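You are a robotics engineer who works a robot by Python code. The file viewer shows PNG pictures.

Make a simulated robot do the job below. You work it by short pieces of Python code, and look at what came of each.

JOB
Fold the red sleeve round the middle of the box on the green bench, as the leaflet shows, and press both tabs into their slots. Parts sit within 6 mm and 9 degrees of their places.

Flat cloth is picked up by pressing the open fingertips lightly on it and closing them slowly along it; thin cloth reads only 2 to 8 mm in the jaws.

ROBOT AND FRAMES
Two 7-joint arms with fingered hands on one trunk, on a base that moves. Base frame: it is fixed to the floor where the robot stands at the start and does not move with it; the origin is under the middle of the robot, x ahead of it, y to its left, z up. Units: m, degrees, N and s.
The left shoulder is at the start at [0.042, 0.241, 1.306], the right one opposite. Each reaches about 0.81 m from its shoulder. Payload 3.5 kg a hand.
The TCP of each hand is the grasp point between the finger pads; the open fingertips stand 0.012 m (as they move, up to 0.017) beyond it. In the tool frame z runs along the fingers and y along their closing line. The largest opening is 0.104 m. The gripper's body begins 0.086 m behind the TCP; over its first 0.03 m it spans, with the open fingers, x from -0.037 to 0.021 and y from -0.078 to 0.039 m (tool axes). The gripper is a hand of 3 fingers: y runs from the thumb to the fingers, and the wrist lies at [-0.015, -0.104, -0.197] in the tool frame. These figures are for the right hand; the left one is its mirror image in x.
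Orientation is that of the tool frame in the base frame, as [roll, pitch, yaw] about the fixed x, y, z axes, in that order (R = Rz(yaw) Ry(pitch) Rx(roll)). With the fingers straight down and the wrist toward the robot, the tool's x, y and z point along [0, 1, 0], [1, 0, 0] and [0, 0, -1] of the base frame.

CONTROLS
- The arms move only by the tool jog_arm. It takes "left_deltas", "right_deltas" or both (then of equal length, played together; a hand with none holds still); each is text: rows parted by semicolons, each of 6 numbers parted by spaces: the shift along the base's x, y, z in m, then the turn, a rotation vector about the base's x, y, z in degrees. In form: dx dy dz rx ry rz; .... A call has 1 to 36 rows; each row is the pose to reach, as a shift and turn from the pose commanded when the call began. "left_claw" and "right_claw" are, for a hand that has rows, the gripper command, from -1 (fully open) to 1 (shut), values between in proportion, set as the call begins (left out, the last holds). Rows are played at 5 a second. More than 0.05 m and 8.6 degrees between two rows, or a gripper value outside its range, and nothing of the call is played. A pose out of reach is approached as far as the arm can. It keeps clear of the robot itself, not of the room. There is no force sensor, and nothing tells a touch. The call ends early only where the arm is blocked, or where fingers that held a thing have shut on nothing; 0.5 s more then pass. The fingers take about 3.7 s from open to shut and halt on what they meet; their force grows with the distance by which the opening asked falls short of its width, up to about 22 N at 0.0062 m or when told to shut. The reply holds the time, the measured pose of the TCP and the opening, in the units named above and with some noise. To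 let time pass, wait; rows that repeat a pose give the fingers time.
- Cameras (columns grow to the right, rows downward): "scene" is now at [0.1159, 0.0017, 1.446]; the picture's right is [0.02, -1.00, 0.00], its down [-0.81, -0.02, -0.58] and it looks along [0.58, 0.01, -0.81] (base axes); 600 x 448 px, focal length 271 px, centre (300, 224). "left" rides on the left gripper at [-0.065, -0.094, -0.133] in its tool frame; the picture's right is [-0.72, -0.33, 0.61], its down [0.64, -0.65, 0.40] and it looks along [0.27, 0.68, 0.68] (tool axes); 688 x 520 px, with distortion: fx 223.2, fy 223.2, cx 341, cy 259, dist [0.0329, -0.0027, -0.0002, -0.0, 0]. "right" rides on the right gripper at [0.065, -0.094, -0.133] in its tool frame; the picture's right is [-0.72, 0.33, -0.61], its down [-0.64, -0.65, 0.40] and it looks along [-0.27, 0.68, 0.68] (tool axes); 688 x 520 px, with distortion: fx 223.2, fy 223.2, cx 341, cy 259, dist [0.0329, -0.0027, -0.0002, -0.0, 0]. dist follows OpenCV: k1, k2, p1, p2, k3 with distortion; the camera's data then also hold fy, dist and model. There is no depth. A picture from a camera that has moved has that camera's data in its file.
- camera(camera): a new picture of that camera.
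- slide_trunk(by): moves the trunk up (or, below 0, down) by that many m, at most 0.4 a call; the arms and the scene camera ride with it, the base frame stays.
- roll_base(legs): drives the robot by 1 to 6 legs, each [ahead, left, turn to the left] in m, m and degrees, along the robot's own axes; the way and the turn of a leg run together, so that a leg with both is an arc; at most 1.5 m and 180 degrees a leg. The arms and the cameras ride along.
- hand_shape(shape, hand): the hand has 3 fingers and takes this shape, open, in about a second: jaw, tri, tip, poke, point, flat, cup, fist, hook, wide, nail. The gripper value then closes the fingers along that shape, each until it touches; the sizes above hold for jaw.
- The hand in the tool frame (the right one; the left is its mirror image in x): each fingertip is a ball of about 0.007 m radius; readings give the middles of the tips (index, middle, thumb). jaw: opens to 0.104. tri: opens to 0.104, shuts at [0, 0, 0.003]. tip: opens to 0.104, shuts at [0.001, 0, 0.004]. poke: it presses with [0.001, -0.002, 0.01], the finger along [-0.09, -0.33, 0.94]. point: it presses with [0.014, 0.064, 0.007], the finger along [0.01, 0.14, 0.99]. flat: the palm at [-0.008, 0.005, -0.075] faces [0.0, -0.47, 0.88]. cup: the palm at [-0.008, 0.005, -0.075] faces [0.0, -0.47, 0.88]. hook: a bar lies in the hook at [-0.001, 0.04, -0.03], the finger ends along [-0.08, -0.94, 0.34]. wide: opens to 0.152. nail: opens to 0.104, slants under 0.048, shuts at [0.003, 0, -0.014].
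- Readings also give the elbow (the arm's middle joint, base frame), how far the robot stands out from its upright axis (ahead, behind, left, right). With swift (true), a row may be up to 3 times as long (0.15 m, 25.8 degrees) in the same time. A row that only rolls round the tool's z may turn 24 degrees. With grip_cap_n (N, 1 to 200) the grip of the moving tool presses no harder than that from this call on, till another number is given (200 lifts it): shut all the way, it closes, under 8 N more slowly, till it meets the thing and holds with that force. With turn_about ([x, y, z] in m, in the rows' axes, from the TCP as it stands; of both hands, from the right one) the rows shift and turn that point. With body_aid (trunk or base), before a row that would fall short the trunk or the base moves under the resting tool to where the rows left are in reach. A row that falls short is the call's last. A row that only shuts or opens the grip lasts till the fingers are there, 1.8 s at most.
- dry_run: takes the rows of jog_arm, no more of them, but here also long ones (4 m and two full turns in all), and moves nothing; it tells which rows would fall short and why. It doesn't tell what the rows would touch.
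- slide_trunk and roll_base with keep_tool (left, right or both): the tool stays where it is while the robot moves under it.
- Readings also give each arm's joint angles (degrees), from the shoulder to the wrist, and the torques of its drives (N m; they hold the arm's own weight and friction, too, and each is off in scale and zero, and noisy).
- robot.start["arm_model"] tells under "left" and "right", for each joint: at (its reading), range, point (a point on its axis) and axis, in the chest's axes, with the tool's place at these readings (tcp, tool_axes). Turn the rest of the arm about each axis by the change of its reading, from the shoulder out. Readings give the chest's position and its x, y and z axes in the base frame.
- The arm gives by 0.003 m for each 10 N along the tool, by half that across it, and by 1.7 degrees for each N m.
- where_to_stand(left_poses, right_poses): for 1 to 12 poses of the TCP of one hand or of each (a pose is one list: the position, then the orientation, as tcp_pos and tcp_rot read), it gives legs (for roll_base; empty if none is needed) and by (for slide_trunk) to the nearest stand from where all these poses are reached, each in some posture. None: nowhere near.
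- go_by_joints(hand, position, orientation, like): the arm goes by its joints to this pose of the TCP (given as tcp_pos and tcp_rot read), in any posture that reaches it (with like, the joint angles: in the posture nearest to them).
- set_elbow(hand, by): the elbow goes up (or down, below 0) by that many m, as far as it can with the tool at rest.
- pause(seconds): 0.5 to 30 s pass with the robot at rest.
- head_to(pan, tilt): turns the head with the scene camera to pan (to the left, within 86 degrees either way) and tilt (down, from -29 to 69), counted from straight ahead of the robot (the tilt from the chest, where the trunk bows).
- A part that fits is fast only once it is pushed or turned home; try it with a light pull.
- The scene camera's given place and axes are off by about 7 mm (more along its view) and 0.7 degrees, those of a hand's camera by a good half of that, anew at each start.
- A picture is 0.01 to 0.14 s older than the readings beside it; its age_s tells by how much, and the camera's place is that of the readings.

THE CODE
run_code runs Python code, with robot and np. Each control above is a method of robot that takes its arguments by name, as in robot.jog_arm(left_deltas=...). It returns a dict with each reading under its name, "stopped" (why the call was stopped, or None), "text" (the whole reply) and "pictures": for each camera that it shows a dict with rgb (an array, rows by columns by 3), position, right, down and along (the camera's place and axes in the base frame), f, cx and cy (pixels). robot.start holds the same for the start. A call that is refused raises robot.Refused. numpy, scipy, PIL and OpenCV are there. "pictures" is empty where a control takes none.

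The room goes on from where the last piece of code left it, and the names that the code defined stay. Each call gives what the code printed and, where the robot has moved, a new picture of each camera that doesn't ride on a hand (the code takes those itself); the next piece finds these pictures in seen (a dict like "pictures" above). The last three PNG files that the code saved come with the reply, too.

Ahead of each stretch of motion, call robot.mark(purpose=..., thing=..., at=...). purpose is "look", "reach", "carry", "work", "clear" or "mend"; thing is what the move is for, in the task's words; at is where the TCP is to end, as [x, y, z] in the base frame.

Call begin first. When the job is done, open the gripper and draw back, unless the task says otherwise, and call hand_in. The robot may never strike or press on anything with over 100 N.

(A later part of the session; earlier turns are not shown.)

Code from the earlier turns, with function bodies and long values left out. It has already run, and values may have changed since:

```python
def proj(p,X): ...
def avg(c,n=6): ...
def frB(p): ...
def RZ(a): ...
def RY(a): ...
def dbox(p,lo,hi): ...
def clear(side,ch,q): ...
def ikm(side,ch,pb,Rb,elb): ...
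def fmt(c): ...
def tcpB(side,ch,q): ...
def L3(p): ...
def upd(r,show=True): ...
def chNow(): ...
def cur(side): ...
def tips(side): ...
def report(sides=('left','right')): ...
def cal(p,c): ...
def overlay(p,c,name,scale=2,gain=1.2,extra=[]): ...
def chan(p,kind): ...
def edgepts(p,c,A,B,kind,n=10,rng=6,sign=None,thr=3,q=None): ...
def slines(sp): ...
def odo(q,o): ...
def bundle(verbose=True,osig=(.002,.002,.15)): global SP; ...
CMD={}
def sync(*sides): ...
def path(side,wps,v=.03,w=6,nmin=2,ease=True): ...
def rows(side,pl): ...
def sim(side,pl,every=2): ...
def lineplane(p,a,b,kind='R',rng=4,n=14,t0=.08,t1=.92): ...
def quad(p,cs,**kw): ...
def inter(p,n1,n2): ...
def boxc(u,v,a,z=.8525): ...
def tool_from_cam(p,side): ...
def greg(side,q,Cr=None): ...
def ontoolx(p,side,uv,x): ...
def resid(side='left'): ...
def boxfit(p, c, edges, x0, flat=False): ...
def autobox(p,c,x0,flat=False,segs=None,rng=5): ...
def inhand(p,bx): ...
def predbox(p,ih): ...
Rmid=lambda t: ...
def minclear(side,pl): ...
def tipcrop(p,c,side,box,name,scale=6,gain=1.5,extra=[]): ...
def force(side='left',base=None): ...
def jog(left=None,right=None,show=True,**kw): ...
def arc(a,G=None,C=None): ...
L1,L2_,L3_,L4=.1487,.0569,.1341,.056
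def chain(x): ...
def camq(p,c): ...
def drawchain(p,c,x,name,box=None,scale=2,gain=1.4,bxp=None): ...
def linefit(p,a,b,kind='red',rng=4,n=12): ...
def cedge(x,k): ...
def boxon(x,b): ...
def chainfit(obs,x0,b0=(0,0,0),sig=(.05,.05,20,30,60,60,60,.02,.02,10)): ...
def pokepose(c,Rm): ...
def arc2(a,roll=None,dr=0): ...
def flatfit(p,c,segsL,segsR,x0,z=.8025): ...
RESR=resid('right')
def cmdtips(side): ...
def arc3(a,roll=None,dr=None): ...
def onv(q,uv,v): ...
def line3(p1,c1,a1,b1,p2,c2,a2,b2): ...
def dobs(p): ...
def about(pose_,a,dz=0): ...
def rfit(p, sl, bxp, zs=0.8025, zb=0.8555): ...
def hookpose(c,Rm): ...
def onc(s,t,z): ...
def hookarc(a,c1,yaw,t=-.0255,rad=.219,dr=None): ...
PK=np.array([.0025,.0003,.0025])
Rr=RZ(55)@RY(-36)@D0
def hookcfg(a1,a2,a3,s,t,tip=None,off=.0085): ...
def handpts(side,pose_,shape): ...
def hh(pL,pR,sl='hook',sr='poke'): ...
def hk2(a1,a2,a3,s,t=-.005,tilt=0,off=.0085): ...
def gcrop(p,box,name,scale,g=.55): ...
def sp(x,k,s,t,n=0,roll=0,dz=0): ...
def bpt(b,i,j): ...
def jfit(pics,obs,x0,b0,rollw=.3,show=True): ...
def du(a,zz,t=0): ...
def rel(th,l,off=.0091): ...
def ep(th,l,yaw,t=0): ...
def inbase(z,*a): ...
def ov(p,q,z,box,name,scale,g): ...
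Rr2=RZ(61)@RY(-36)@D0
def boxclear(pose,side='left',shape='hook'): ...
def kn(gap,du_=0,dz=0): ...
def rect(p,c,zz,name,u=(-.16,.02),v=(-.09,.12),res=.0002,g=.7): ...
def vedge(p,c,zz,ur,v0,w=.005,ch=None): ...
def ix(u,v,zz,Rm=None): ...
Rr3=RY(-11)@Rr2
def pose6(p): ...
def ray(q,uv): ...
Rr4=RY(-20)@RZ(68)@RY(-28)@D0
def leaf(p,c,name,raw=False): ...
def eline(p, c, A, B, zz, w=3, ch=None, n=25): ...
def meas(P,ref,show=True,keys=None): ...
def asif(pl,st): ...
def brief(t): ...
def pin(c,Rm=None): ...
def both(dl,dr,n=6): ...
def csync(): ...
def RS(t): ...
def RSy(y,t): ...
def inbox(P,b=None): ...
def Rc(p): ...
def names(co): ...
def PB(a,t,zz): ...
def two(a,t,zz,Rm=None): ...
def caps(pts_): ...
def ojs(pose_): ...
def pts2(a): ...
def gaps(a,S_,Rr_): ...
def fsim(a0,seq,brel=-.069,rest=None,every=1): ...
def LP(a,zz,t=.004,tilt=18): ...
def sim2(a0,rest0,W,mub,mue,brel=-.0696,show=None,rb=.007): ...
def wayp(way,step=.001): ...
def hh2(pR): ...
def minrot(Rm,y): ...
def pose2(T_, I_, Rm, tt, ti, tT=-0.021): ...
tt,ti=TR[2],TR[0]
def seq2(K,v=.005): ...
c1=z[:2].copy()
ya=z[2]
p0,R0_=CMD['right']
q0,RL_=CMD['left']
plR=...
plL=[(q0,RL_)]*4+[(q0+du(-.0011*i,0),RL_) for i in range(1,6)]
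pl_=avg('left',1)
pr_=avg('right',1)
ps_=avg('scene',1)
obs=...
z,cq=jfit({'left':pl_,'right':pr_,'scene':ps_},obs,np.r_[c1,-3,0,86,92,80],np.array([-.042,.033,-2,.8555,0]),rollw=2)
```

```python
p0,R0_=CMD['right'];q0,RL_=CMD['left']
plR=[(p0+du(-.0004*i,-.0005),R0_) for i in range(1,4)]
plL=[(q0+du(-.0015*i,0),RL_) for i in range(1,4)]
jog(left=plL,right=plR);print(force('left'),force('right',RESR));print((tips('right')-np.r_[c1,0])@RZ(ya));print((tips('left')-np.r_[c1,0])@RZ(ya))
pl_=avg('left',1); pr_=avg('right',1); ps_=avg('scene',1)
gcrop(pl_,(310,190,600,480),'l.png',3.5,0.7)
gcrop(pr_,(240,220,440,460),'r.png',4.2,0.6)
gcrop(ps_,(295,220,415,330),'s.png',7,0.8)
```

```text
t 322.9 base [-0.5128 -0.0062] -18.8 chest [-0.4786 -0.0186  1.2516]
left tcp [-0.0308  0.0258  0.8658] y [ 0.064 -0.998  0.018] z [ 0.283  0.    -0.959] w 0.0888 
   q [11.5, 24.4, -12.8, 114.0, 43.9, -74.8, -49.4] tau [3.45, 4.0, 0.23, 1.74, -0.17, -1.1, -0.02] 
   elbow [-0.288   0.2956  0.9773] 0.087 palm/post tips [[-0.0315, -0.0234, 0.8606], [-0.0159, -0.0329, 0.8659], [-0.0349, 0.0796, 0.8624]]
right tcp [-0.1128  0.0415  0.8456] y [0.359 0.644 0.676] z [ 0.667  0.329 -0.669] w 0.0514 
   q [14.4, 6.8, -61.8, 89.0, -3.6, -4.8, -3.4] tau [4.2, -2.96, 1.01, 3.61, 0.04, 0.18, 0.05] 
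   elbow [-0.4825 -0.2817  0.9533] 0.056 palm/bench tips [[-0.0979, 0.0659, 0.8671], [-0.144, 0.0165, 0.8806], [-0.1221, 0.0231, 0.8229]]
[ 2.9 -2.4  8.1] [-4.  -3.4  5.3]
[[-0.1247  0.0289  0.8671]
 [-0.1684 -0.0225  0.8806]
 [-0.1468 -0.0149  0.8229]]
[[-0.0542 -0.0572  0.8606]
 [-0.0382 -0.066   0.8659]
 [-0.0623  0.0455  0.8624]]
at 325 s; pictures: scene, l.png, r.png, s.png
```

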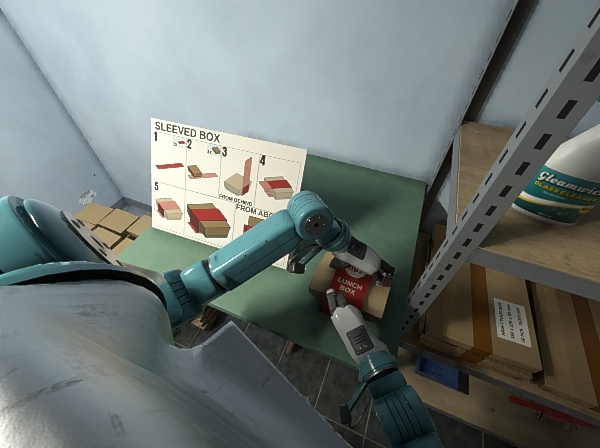

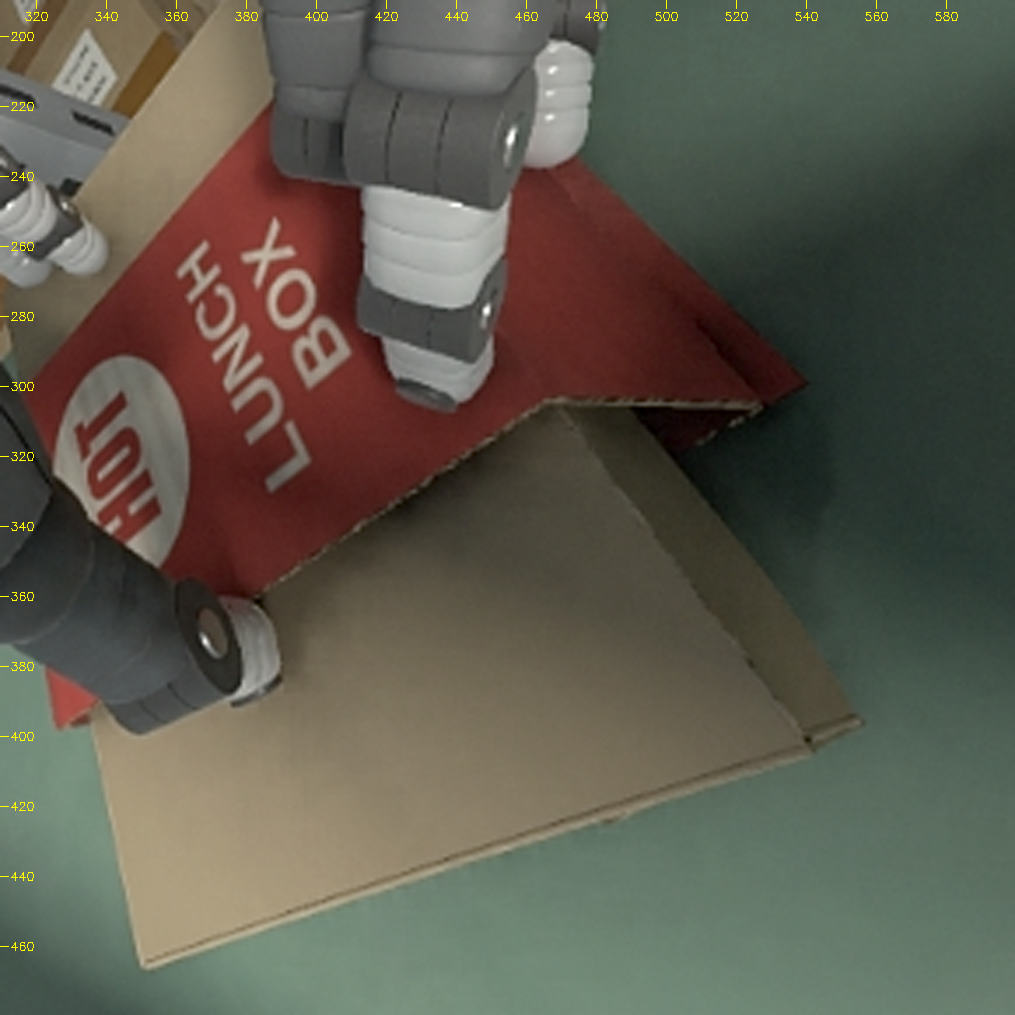

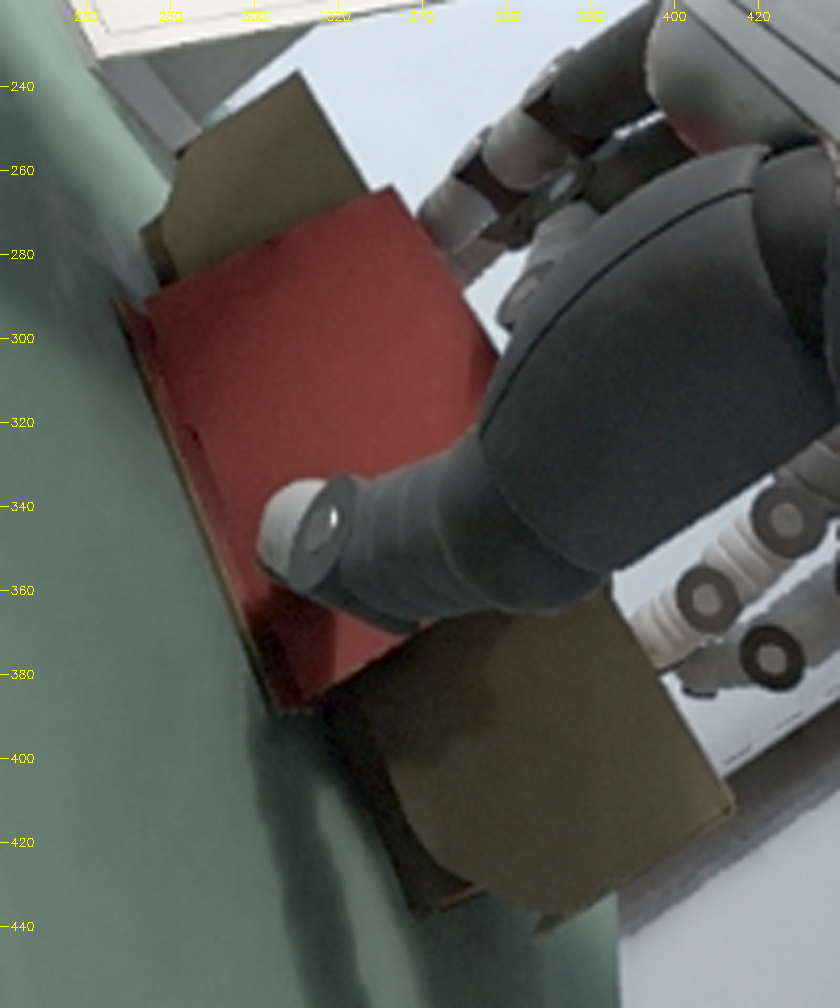

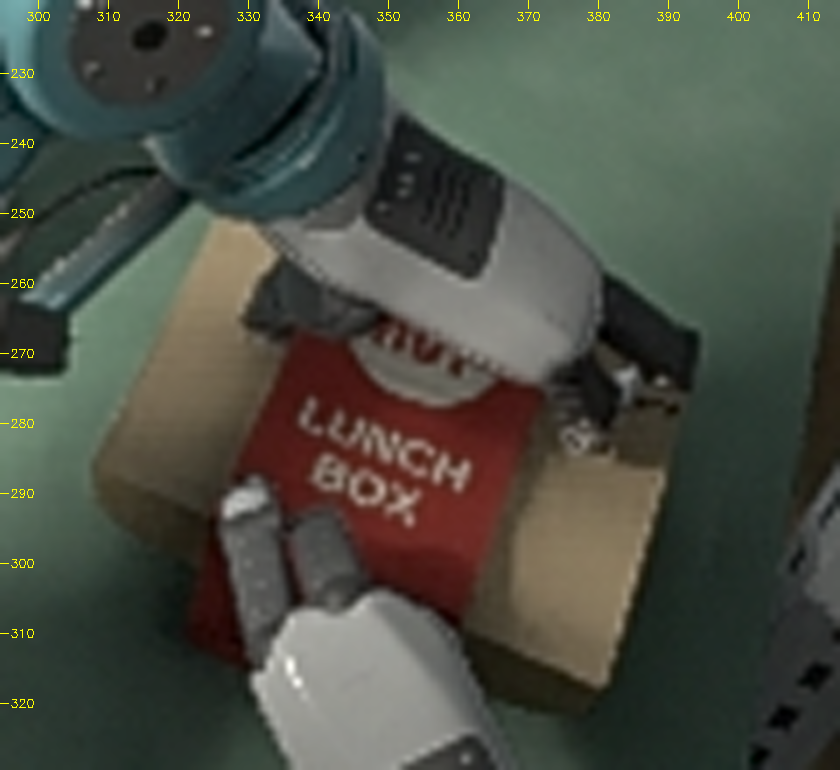

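```python
obs=[('left',('b',-1,1),(542.5,404.5)),('left',('b',1,1),(350.5,466.5)),('left',(3,0,.04),(466.5,304.5)),('left',(3,L4,.04),(526,305.8)),('left',(0,0,.04),(540.3,298.7)),('left',(2,0,.04),(325.7,397.7)),
('right',(0,0,.04),(267,290.5)),('right',(0,0,-.04),(304.7,389.3)),('right',('b',-1,-1),(414.5,412.7)),('right',('b',-1,1),(310.5,236)),('right',(3,0,.04),(332.3,263.7)),('right',(3,L4,-.04),(311.5,387)),('right',(3,L4,.04),(273.7,291.3)),
('scene',('b',-1,1),(307.7,286.3)),('scene',('b',-1,-1),(381.3,317.7))]
z,cq=jfit({'left':pl_,'right':pr_,'scene':ps_},obs,np.r_[c1,-3,0,86,92,80],np.array([-.042,.033,-2,.8555,0]),rollw=2)
print('c3',inbase(z,3,0,0)-[L1,0,0],'end',inbase(z,3,L4,0)-[L1,0,0],(tips('right')-np.r_[z[:2],0])@RZ(z[2]),(tips('left')-np.r_[z[:2],0])@RZ(z[2]))
```

```text
sleeve [ 0.0254  0.0304 -2.3785  0.4589 86.9611 92.6952 79.9607  0.2634] total 259.6 box [-0.0425  0.0324 -2.3622  0.8552  0.8416] cams [-0.0012 -0.0003  0.0003 -0.1206  0.1731  0.103   0.0012  0.0004  0.0006 -0.2237 -0.1121 -0.1442 -0.0001 -0.0001  0.0001  0.0002  0.0253 -0.1141]
res [[0.1, 0.1], [-0.2, 0.1], [-0.1, -0.3], [-0.1, -0.3], [-0.0, 0.3], [0.3, -0.0], [-0.2, -0.5], [0.1, -0.4], [0.2, 0.3], [-0.3, 0.1], [-0.4, 0.8], [0.3, -0.4], [0.0, 0.4], [-0.0, -0.3], [0.0, 0.3]]
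box rel (ideal -0.0676,0) [-0.068  -0.0008] c3 [-0.106   0.0356  0.8594] end [-0.1156  0.0363  0.8043] slot [-0.1097  0.036   0.8018]
c3 [-0.1311  0.      0.0576] end [-0.1412 -0.      0.0025] [[-0.1247  0.0303  0.8671]
 [-0.1687 -0.0209  0.8806]
 [-0.1471 -0.0134  0.8229]] [[-0.0546 -0.0561  0.8606]
 [-0.0386 -0.065   0.8659]
 [-0.0623  0.0466  0.8624]]
at 325 s; pictures: none, as the robot has not moved
```

```python
p0,R0_=CMD['right'];Ip=p0+R0_@ti
def rotI(th_,dz=0):
    Rm=RZ(ya)@RY(th_)@RZ(-ya)@R0_;return (Ip-Rm@ti+[0,0,dz],Rm)
plR=[rotI(-1,.0005),rotI(-2.4,.0007),rotI(-3.8,.0005),rotI(-5.1,0),rotI(-6.0,-.0007),rotI(-6.1,-.0012)]
print([np.round((p_[0]+p_[1]@tt-np.r_[c1,0])@RZ(ya),4).tolist() for p_ in (CMD['right'],plR[-1])],minclear('right',plR))
assert (plR[-1][0]+plR[-1][1]@tt)[0]>(p0+R0_@tt)[0]
robot.mark(purpose='work',thing='tabs',at=L3(frB(plR[-1][0])))
jog(right=plR);print(force('left'),force('right',RESR));print((tips('right')-np.r_[c1,0])@RZ(ya))
pl_=avg('left',1); pr_=avg('right',1); ps_=avg('scene',1)
gcrop(pl_,(310,190,600,480),'l.png',3.5,0.7)
gcrop(pr_,(240,220,440,460),'r.png',4.2,0.6)
gcrop(pr_,(255,280,345,405),'r2.png',8,0.55)
```

```text
[[-0.1502, -0.0211, 0.817], [-0.1449, -0.0211, 0.8135]] (np.float64(0.044), 'palm', 'bench')
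t 327.4 base [-0.5129 -0.0063] -18.8 chest [-0.4787 -0.0185  1.2526]
right tcp [-0.1133  0.0413  0.8434] y [0.294 0.645 0.706] z [ 0.734  0.32  -0.598] w 0.0611 
   q [11.5, 5.3, -59.3, 85.5, -7.4, 2.8, -6.9] tau [4.13, -2.83, 1.74, 3.9, -0.09, -0.01, -0.08] 
   elbow [-0.492  -0.271   0.9491] 0.046 palm/bench tips [[-0.0995, 0.0663, 0.8665], [-0.1447, 0.0181, 0.8722], [-0.122, 0.0196, 0.8144]]
[0.8 0.7 9.8] [-4.6 -1.4  4.6]
[[-0.1263  0.0293  0.8665]
 [-0.1692 -0.021   0.8722]
 [-0.1466 -0.0184  0.8144]]
at 330 s; pictures: scene, l.png, r.png, r2.png
```

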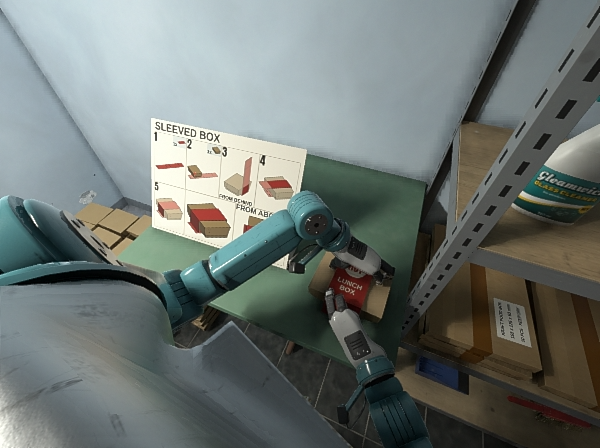

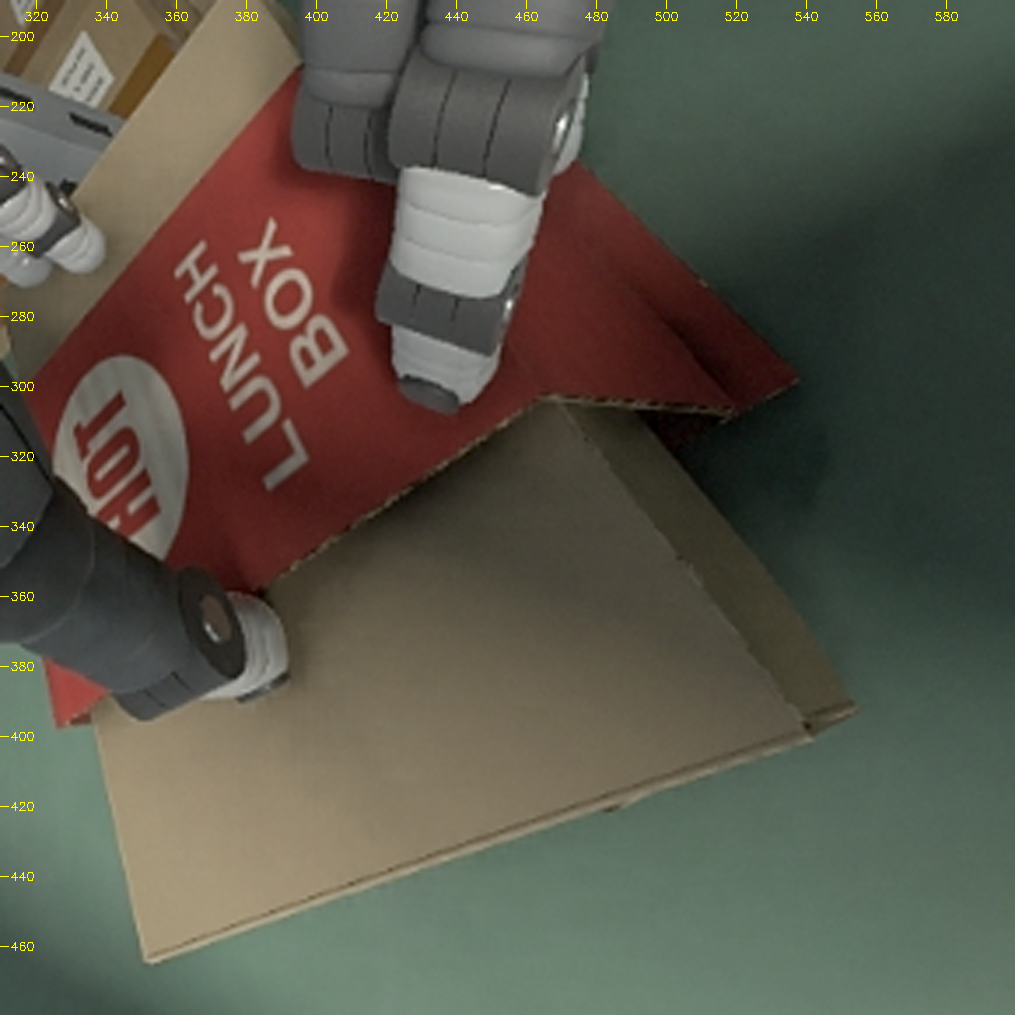

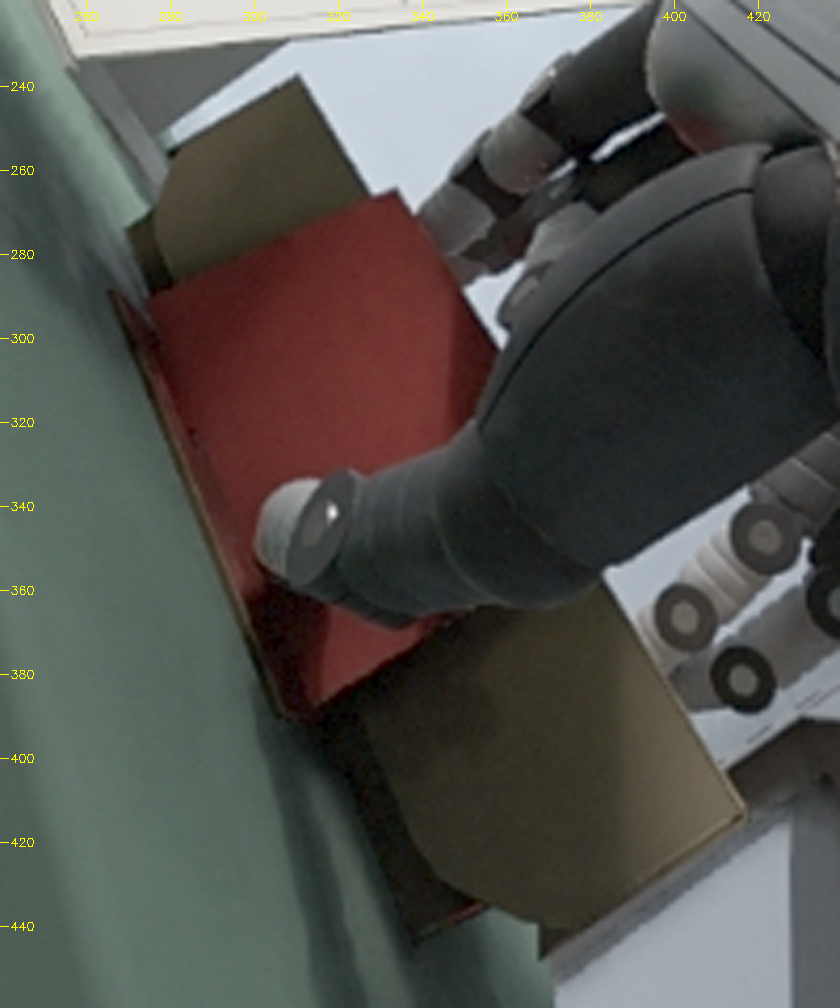

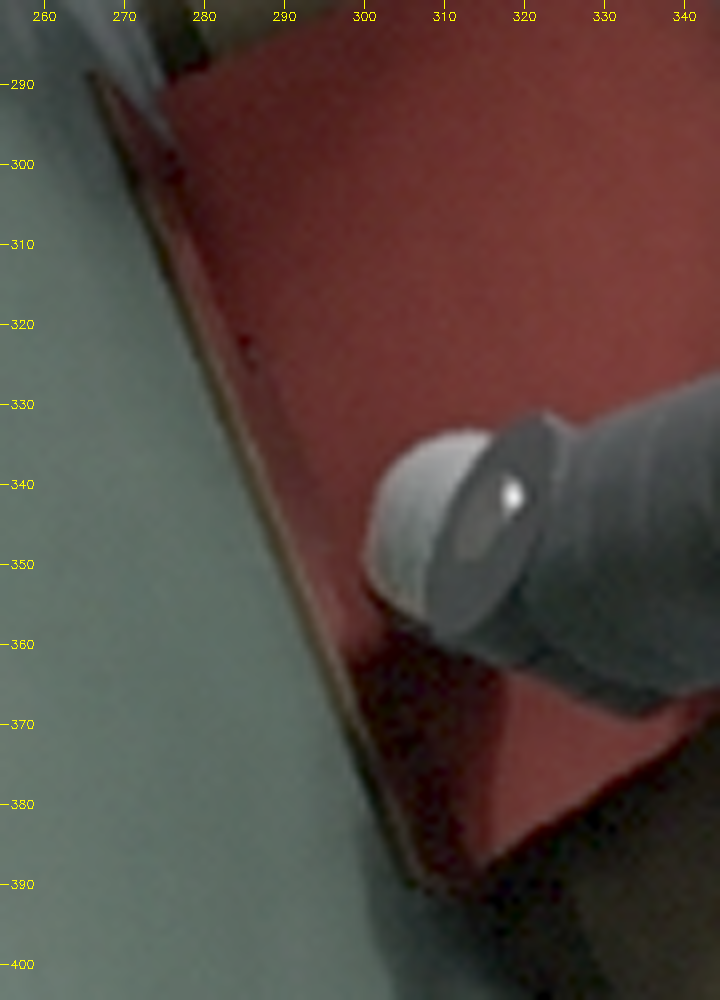

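```python
obs=[('left',('b',-1,1),(542.5,401)),('left',('b',1,1),(351.3,465)),('left',(3,0,.04),(465.3,303.5)),('left',(3,L4,.04),(519.5,307)),('left',(0,0,.04),(538,298)),('left',(2,0,.04),(325.7,397.3)),
('right',(0,0,.04),(265.8,288.7)),('right',(0,0,-.04),(306.7,390)),('right',('b',-1,-1),(417.5,414.5)),('right',('b',-1,1),(310.5,237)),('right',(3,0,.04),(333.5,264.3)),('right',(3,L4,-.04),(314,388.3)),('right',(3,L4,.04),(274.3,290.5))]
z,cq=jfit({'left':pl_,'right':pr_},obs,np.r_[c1,-3,0,86,92,83],np.array([-.042,.033,-2,.8555,0]),rollw=2)
print('c3',inbase(z,3,0,0)-[L1,0,0],'end',inbase(z,3,L4,0)-[L1,0,0],(tips('right')-np.r_[z[:2],0])@RZ(z[2]))
gcrop(pl_,(450,240,560,330),'l.png',9,0.55)
```

```text
sleeve [ 0.0237  0.0305 -2.4817  0.6352 87.1114 92.1123 83.0793  0.1187] total 262.3 box [-0.045   0.0326 -2.5166  0.8554  0.7287] cams [-0.0002 -0.0006 -0.0009 -0.1553  0.3849  0.0697  0.0002  0.0006  0.001   0.0421 -0.1359 -0.0007]
res [[-0.1, 0.2], [0.0, 0.1], [-0.1, -0.3], [0.1, -0.2], [-0.1, 0.2], [0.5, 0.0], [0.3, -0.6], [-0.2, -0.1], [0.2, 0.3], [-0.3, -0.4], [-0.3, 0.7], [0.3, -0.6], [-0.1, 0.7]]
box rel (ideal -0.0676,0) [-0.0688 -0.0009] c3 [-0.108   0.0361  0.8604] end [-0.1149  0.0365  0.8048] slot [-0.1113  0.0363  0.8017]
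c3 [-0.1312  0.      0.0586] end [-0.1387  0.      0.0031] [[-0.1247  0.0305  0.8665]
 [-0.1677 -0.0197  0.8722]
 [-0.1451 -0.0172  0.8144]]
at 330 s; pictures: l.png
```

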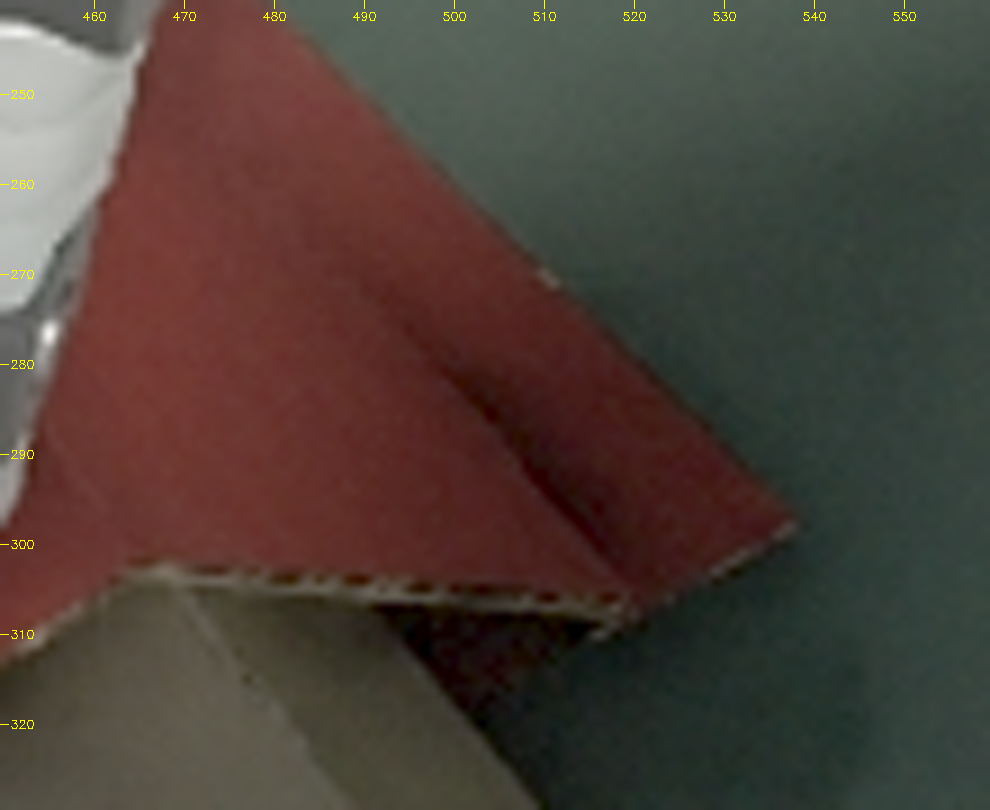

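```python
c1=z[:2].copy();ya=z[2]
p0,R0_=CMD['right'];Ip=p0+R0_@ti
plR=[]
for w in(.3,.65,1):
    p_=rotI(-2.2*w);plR.append((p_[0]+du(.0017*w,0),p_[1]))
jog(right=plR);print(force('left'),force('right',RESR));print((tips('right')-np.r_[c1,0])@RZ(ya))
pl_=avg('left',1); pr_=avg('right',1); ps_=avg('scene',1)
gcrop(pl_,(310,190,600,480),'l.png',3.5,0.7)
gcrop(pr_,(240,220,440,460),'r.png',4.2,0.6)
gcrop(pl_,(450,240,560,330),'l2.png',9,0.55)
```

```text
t 332.6 base [-0.5129 -0.0063] -18.8 chest [-0.4787 -0.0185  1.2526]
right tcp [-0.1102  0.0402  0.8432] y [0.266 0.646 0.716] z [ 0.755  0.322 -0.571] w 0.0584 
   q [11.4, 4.9, -58.7, 83.8, -8.1, 5.9, -7.9] tau [4.77, -4.0, 2.06, 3.72, -0.06, 0.12, -0.09] 
   elbow [-0.4948 -0.2677  0.9515] 0.043 palm/bench tips [[-0.0978, 0.0654, 0.8661], [-0.1425, 0.0169, 0.8708], [-0.1197, 0.018, 0.8133]]
[ 1.5 -1.1  9.1] [-7.8 -3.6  5.2]
[[-0.123   0.0296  0.8661]
 [-0.1655 -0.0208  0.8708]
 [-0.1427 -0.0187  0.8133]]
at 335 s; pictures: scene, l.png, r.png, l2.png
```

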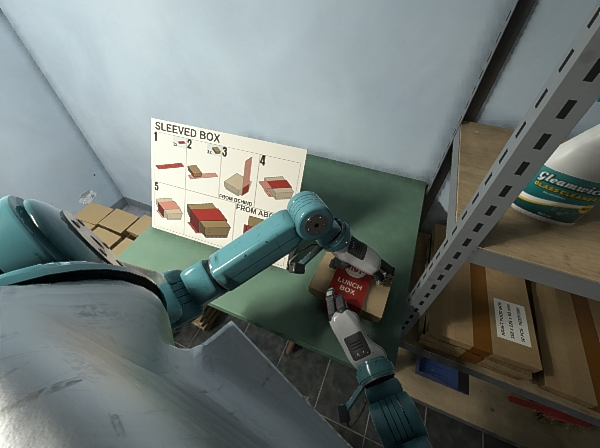

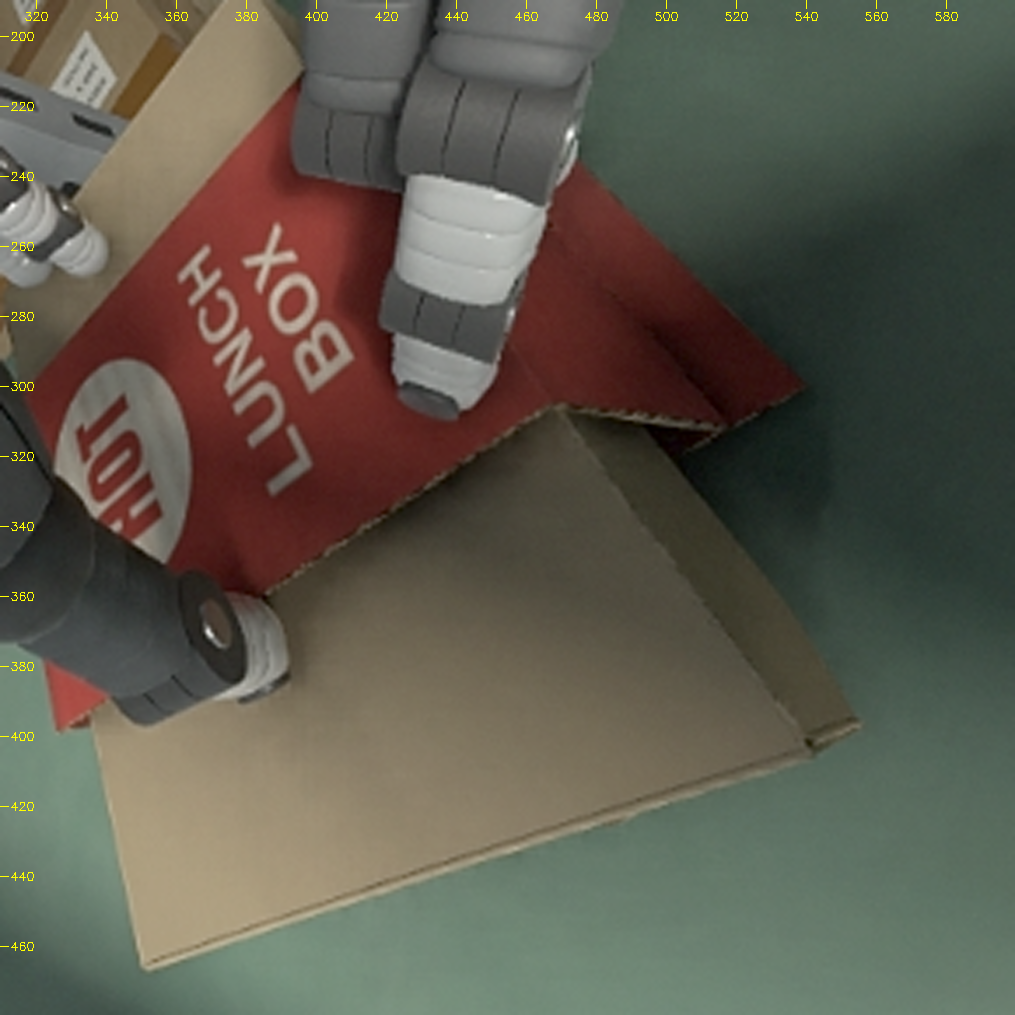

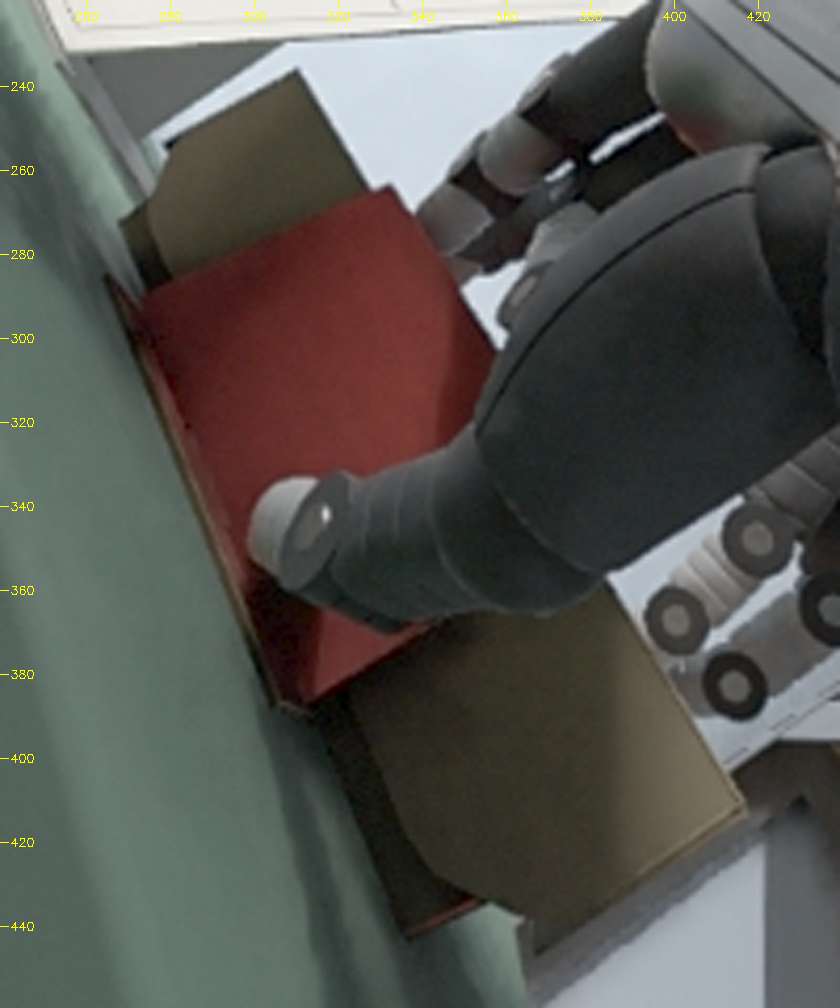

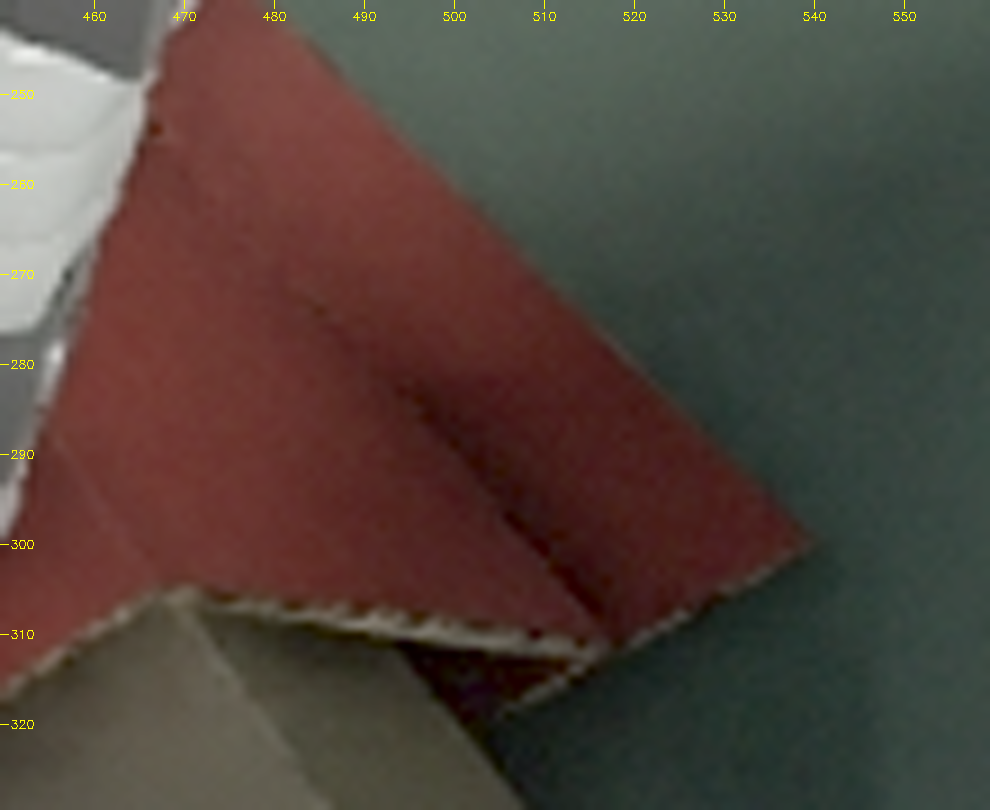

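```python
obs=[('left',('b',-1,1),(543.5,405.5)),('left',('b',1,1),(351,466.7)),('left',(3,0,.04),(468,305.8)),('left',(3,L4,.04),(516.5,311.7)),('left',(0,0,.04),(540.3,299.5)),('left',(2,0,.04),(326,398.3)),
('right',(0,0,.04),(264.8,285)),('right',(0,0,-.04),(305.7,387.3)),('right',('b',-1,-1),(417.3,412.7)),('right',('b',-1,1),(310.3,235.7)),('right',(3,0,.04),(332,263.3)),('right',(3,L4,-.04),(312.7,386.5)),('right',(3,L4,.04),(273,290.3))]
z,cq=jfit({'left':pl_,'right':pr_},obs,np.r_[c1,-3,0,87,92,85],np.array([-.044,.033,-2,.8555,0]),rollw=2)
print('c3',inbase(z,3,0,0)-[L1,0,0],'end',inbase(z,3,L4,0)-[L1,0,0],(tips('right')-np.r_[z[:2],0])@RZ(z[2]))
for s in(.009,.011,.0135,.016):print(s,proj(cq['left'],frB(sp(z[:7],0,s,.04,.0012,roll=z[7]))))
gcrop(pr_,(255,275,345,400),'r2.png',8,0.5)
```

```text
sleeve [ 0.0255  0.0307 -2.5447  0.5697 87.3234 92.1565 86.6223 -0.0863] total 266.1 box [-0.0427  0.0328 -2.4871  0.8555  0.5256] cams [-0.0007 -0.0001  0.0003  0.0266  0.2345  0.0966  0.0007  0.0001  0.0006 -0.059  -0.1075 -0.2101]
res [[0.0, 0.1], [-0.2, 0.1], [-0.2, -0.2], [0.1, -0.2], [0.0, 0.2], [0.4, 0.1], [0.2, -0.2], [-0.1, -0.5], [0.2, 0.2], [-0.4, -0.1], [-0.1, 0.4], [0.1, -0.1], [0.1, 0.5]]
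box rel (ideal -0.0676,0) [-0.0683 -0.0009] c3 [-0.1064  0.0366  0.8597] end [-0.1097  0.0367  0.8038] slot [-0.1096  0.0367  0.8016]
c3 [-0.1314 -0.      0.0581] end [-0.1352 -0.      0.0022] [[-0.1247  0.0292  0.8661]
 [-0.1672 -0.0212  0.8708]
 [-0.1444 -0.0191  0.8133]]
0.009 [[524.3286 307.7292]]
0.011 [[521.0651 309.4867]]
0.0135 [[517.0608 311.6458]]
0.016 [[513.1371 313.7639]]
at 335 s; pictures: r2.png
```

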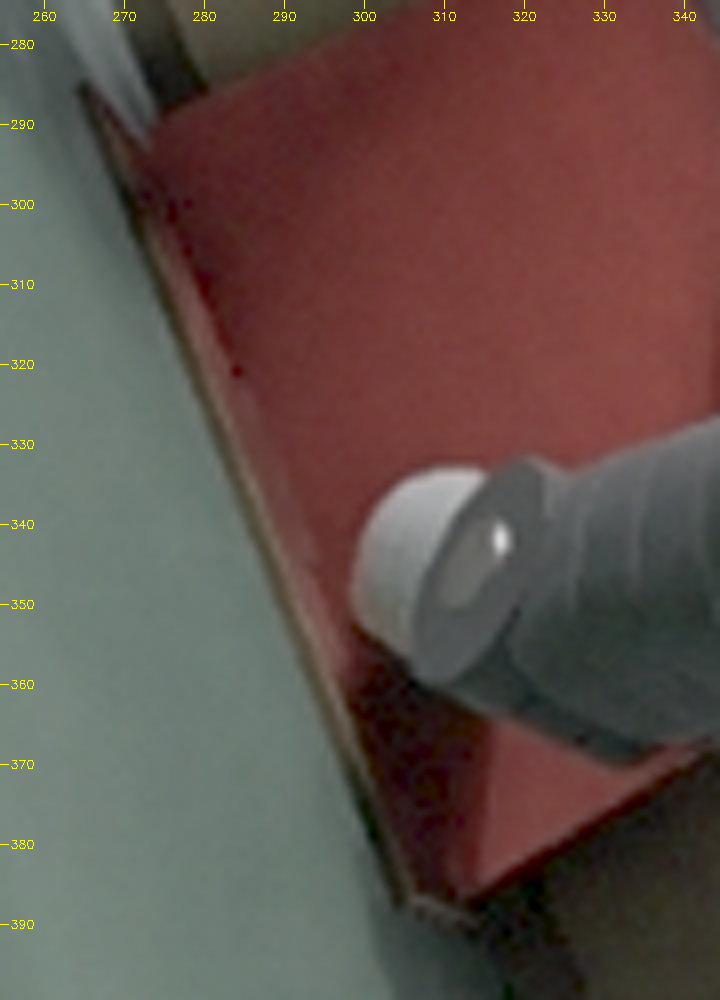

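```python
c1=z[:2].copy();ya=z[2]
p0,R0_=CMD['right'];Ip=p0+R0_@ti
plR=[rotI(.4,-.002),rotI(.8,-.004),rotI(1,-.006)]
robot.mark(purpose='work',thing='tabs',at=L3(frB(plR[-1][0])))
jog(right=plR);print(force('left'),force('right',RESR));print((tips('right')-np.r_[c1,0])@RZ(ya))
pl_=avg('left',1); pr_=avg('right',1); ps_=avg('scene',1)
gcrop(pl_,(310,190,600,480),'l.png',3.5,0.7)
gcrop(pr_,(240,220,440,460),'r.png',4.2,0.6)
gcrop(pl_,(450,240,560,330),'l2.png',9,0.55)
```

```text
t 336.3 base [-0.5129 -0.0063] -18.8 chest [-0.4789 -0.0188  1.2526]
right tcp [-0.112   0.0404  0.8402] y [0.272 0.645 0.714] z [ 0.752  0.321 -0.576] w 0.0587 
   q [11.3, 4.7, -58.6, 83.3, -8.0, 5.9, -7.8] tau [3.26, -2.74, 1.45, 1.66, -0.12, -0.8, -0.16] 
   elbow [-0.493  -0.268   0.9498] 0.041 palm/bench tips [[-0.0989, 0.066, 0.8651], [-0.1441, 0.0171, 0.868], [-0.1205, 0.0197, 0.8132]]
[ 2.2 -1.8  8.1] [-8.5 -4.7  9.9]
[[-0.1258  0.0297  0.8651]
 [-0.1688 -0.0211  0.868 ]
 [-0.1454 -0.0174  0.8132]]
at 339 s; pictures: scene, l.png, r.png, l2.png
```

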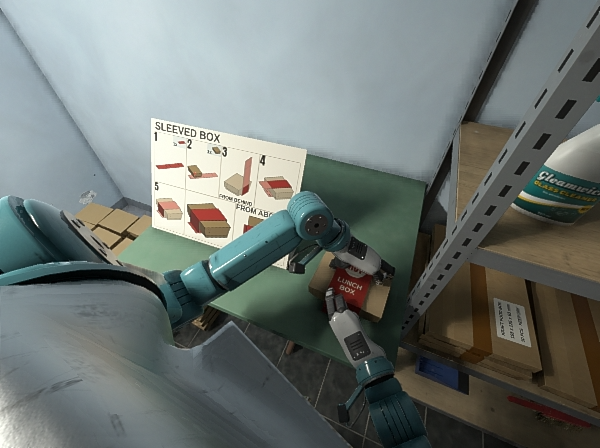

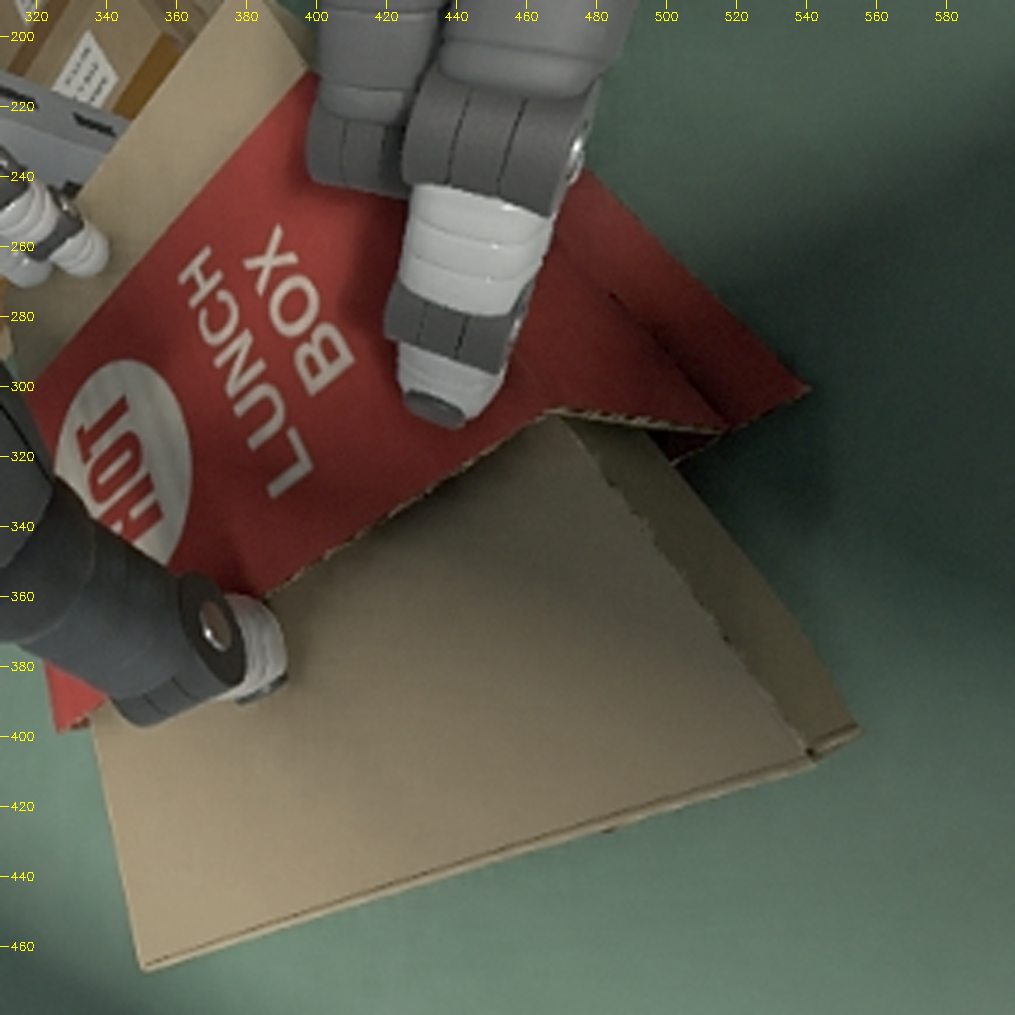

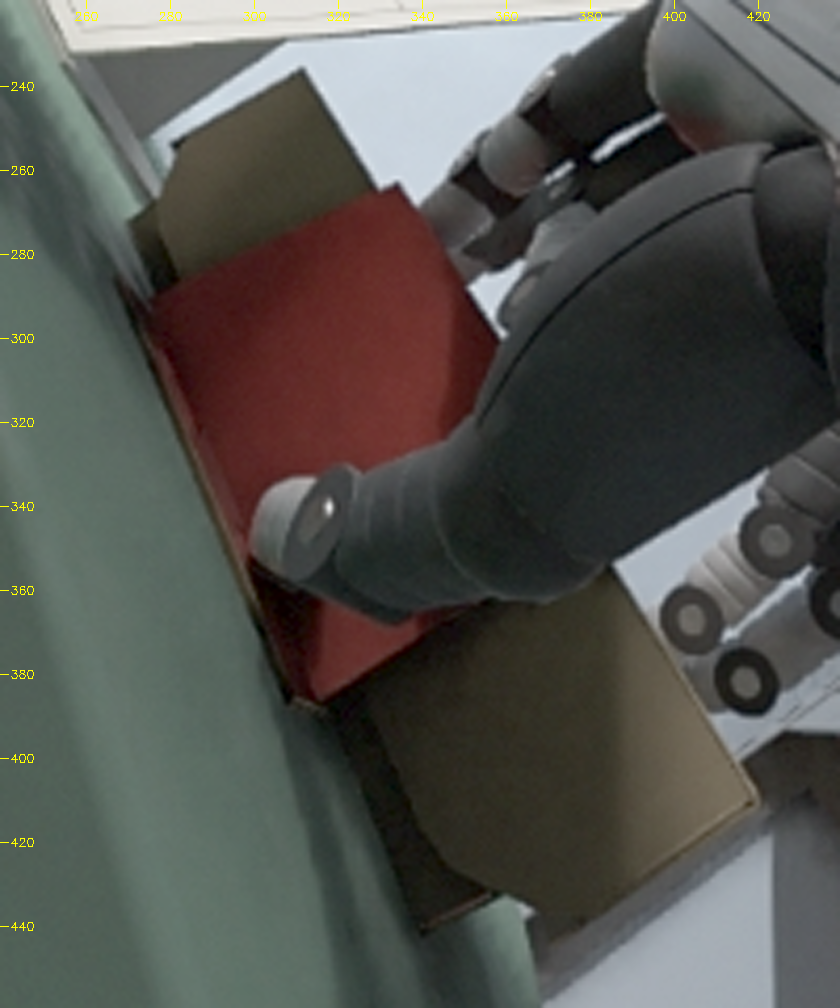

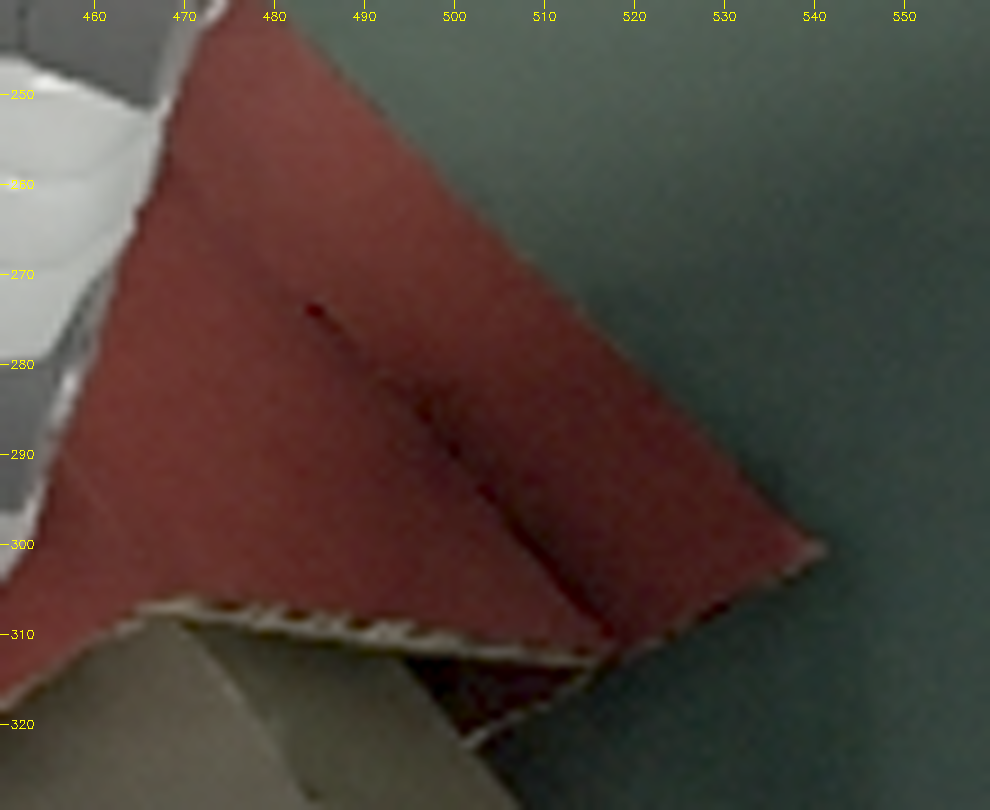

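```python
obs=[('left',('b',-1,1),(543.5,407.7)),('left',('b',1,1),(350.7,467)),('left',(3,0,.04),(467.3,307)),('left',(3,L4,.04),(516.3,312.8)),('left',(0,0,.04),(541.3,300.5)),('left',(2,0,.04),(326,398.5)),
('right',(0,0,.04),(267,285)),('right',(0,0,-.04),(308.7,386.3)),('right',('b',-1,-1),(420.5,410.7)),('right',('b',-1,1),(311.7,235.3)),('right',(3,0,.04),(334,262.7)),('right',(3,L4,-.04),(316,386.5)),('right',(3,L4,.04),(274.7,290.5))]
z,cq=jfit({'left':pl_,'right':pr_},obs,np.r_[c1,-3,0,87,92,85],np.array([-.044,.033,-2,.8555,0]),rollw=2)
print('c3',inbase(z,3,0,0)-[L1,0,0],'end',inbase(z,3,L4,0)-[L1,0,0],(tips('right')-np.r_[z[:2],0])@RZ(z[2]))
print(PK,[np.round(m.T,2).tolist() for m in(Rr,Rr2,Rr3,Rr4)])
```

```text
sleeve [ 0.0255  0.0303 -2.6239  0.5295 86.8383 92.6693 86.6852  0.0155] total 266.2 box [-0.0426  0.0325 -2.6345  0.8556  0.6069] cams [-0.0009 -0.0001  0.0004 -0.0296  0.1667  0.0461  0.0009  0.0001  0.0011 -0.0532 -0.1746 -0.1779]
res [[0.0, 0.1], [-0.3, 0.1], [-0.0, -0.2], [0.1, -0.1], [-0.1, -0.0], [0.4, -0.0], [0.0, -0.4], [0.2, -0.2], [0.3, 0.3], [-0.6, -0.2], [-0.4, 0.7], [-0.1, -0.6], [0.5, 0.4]]
box rel (ideal -0.0676,0) [-0.0681 -0.0008] c3 [-0.1059  0.0363  0.8596] end [-0.1091  0.0364  0.8037] slot [-0.1096  0.0364  0.8016]
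c3 [-0.131  0.     0.058] end [-0.1347  0.      0.0021] [[-0.1258  0.03    0.8651]
 [-0.1688 -0.0209  0.868 ]
 [-0.1453 -0.0172  0.8132]]
[0.0025 0.0003 0.0025] [[[-0.82, 0.57, 0.0], [0.46, 0.66, 0.59], [0.34, 0.48, -0.81]], [[-0.87, 0.48, 0.0], [0.39, 0.71, 0.59], [0.28, 0.51, -0.81]], [[-0.86, 0.48, -0.17], [0.27, 0.71, 0.65], [0.43, 0.51, -0.74]], [[-0.87, 0.37, -0.32], [0.15, 0.82, 0.55], [0.47, 0.44, -0.77]]]
at 339 s; pictures: none, as the robot has not moved
```

```python
c1=z[:2].copy();ya=z[2]
p0,R0_=CMD['right'];Ip=p0+R0_@ti;print((Ip-np.r_[c1,0])@RZ(ya),(p0+R0_@tt-np.r_[c1,0])@RZ(ya))
plR=[rotI(2,0),rotI(4.5,.001),rotI(6,.005),rotI(6.5,.010),rotI(6.5,.014)]
robot.mark(purpose='clear',thing='red sleeve',at=L3(frB(plR[-1][0])))
jog(right=plR);print(force('left'),force('right',RESR));print((tips('right')-np.r_[c1,0])@RZ(ya))
pl_=avg('left',1); pr_=avg('right',1); ps_=avg('scene',1)
gcrop(pl_,(310,190,600,480),'l.png',3.5,0.7)
gcrop(pr_,(230,220,430,460),'r.png',4.2,0.6)
gcrop(pr_,(245,275,335,405),'r2.png',8,0.5)
```

```text
[-0.1245  0.0296  0.8583] [-0.1423 -0.0201  0.8071]
t 340.6 base [-0.5129 -0.0063] -18.8 chest [-0.4779 -0.0178  1.251 ]
right tcp [-0.112   0.0409  0.8492] y [0.351 0.645 0.679] z [ 0.677  0.326 -0.66 ] w 0.0515 
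   q [14.8, 7.1, -61.9, 89.6, -3.9, -4.9, -3.2] tau [5.42, -4.42, 1.38, 5.13, 0.06, 0.79, 0.07] 
   elbow [-0.4827 -0.2843  0.9532] 0.059 palm/bench tips [[-0.0998, 0.0631, 0.8661], [-0.1406, 0.0174, 0.8806], [-0.1231, 0.0183, 0.8218]]
[ 1.2 -1.9  8.8] [-4.8 -4.1  2.4]
[[-0.1267  0.027   0.8661]
 [-0.1653 -0.0205  0.8806]
 [-0.1479 -0.0187  0.8218]]
at 343 s; pictures: scene, l.png, r.png, r2.png
```

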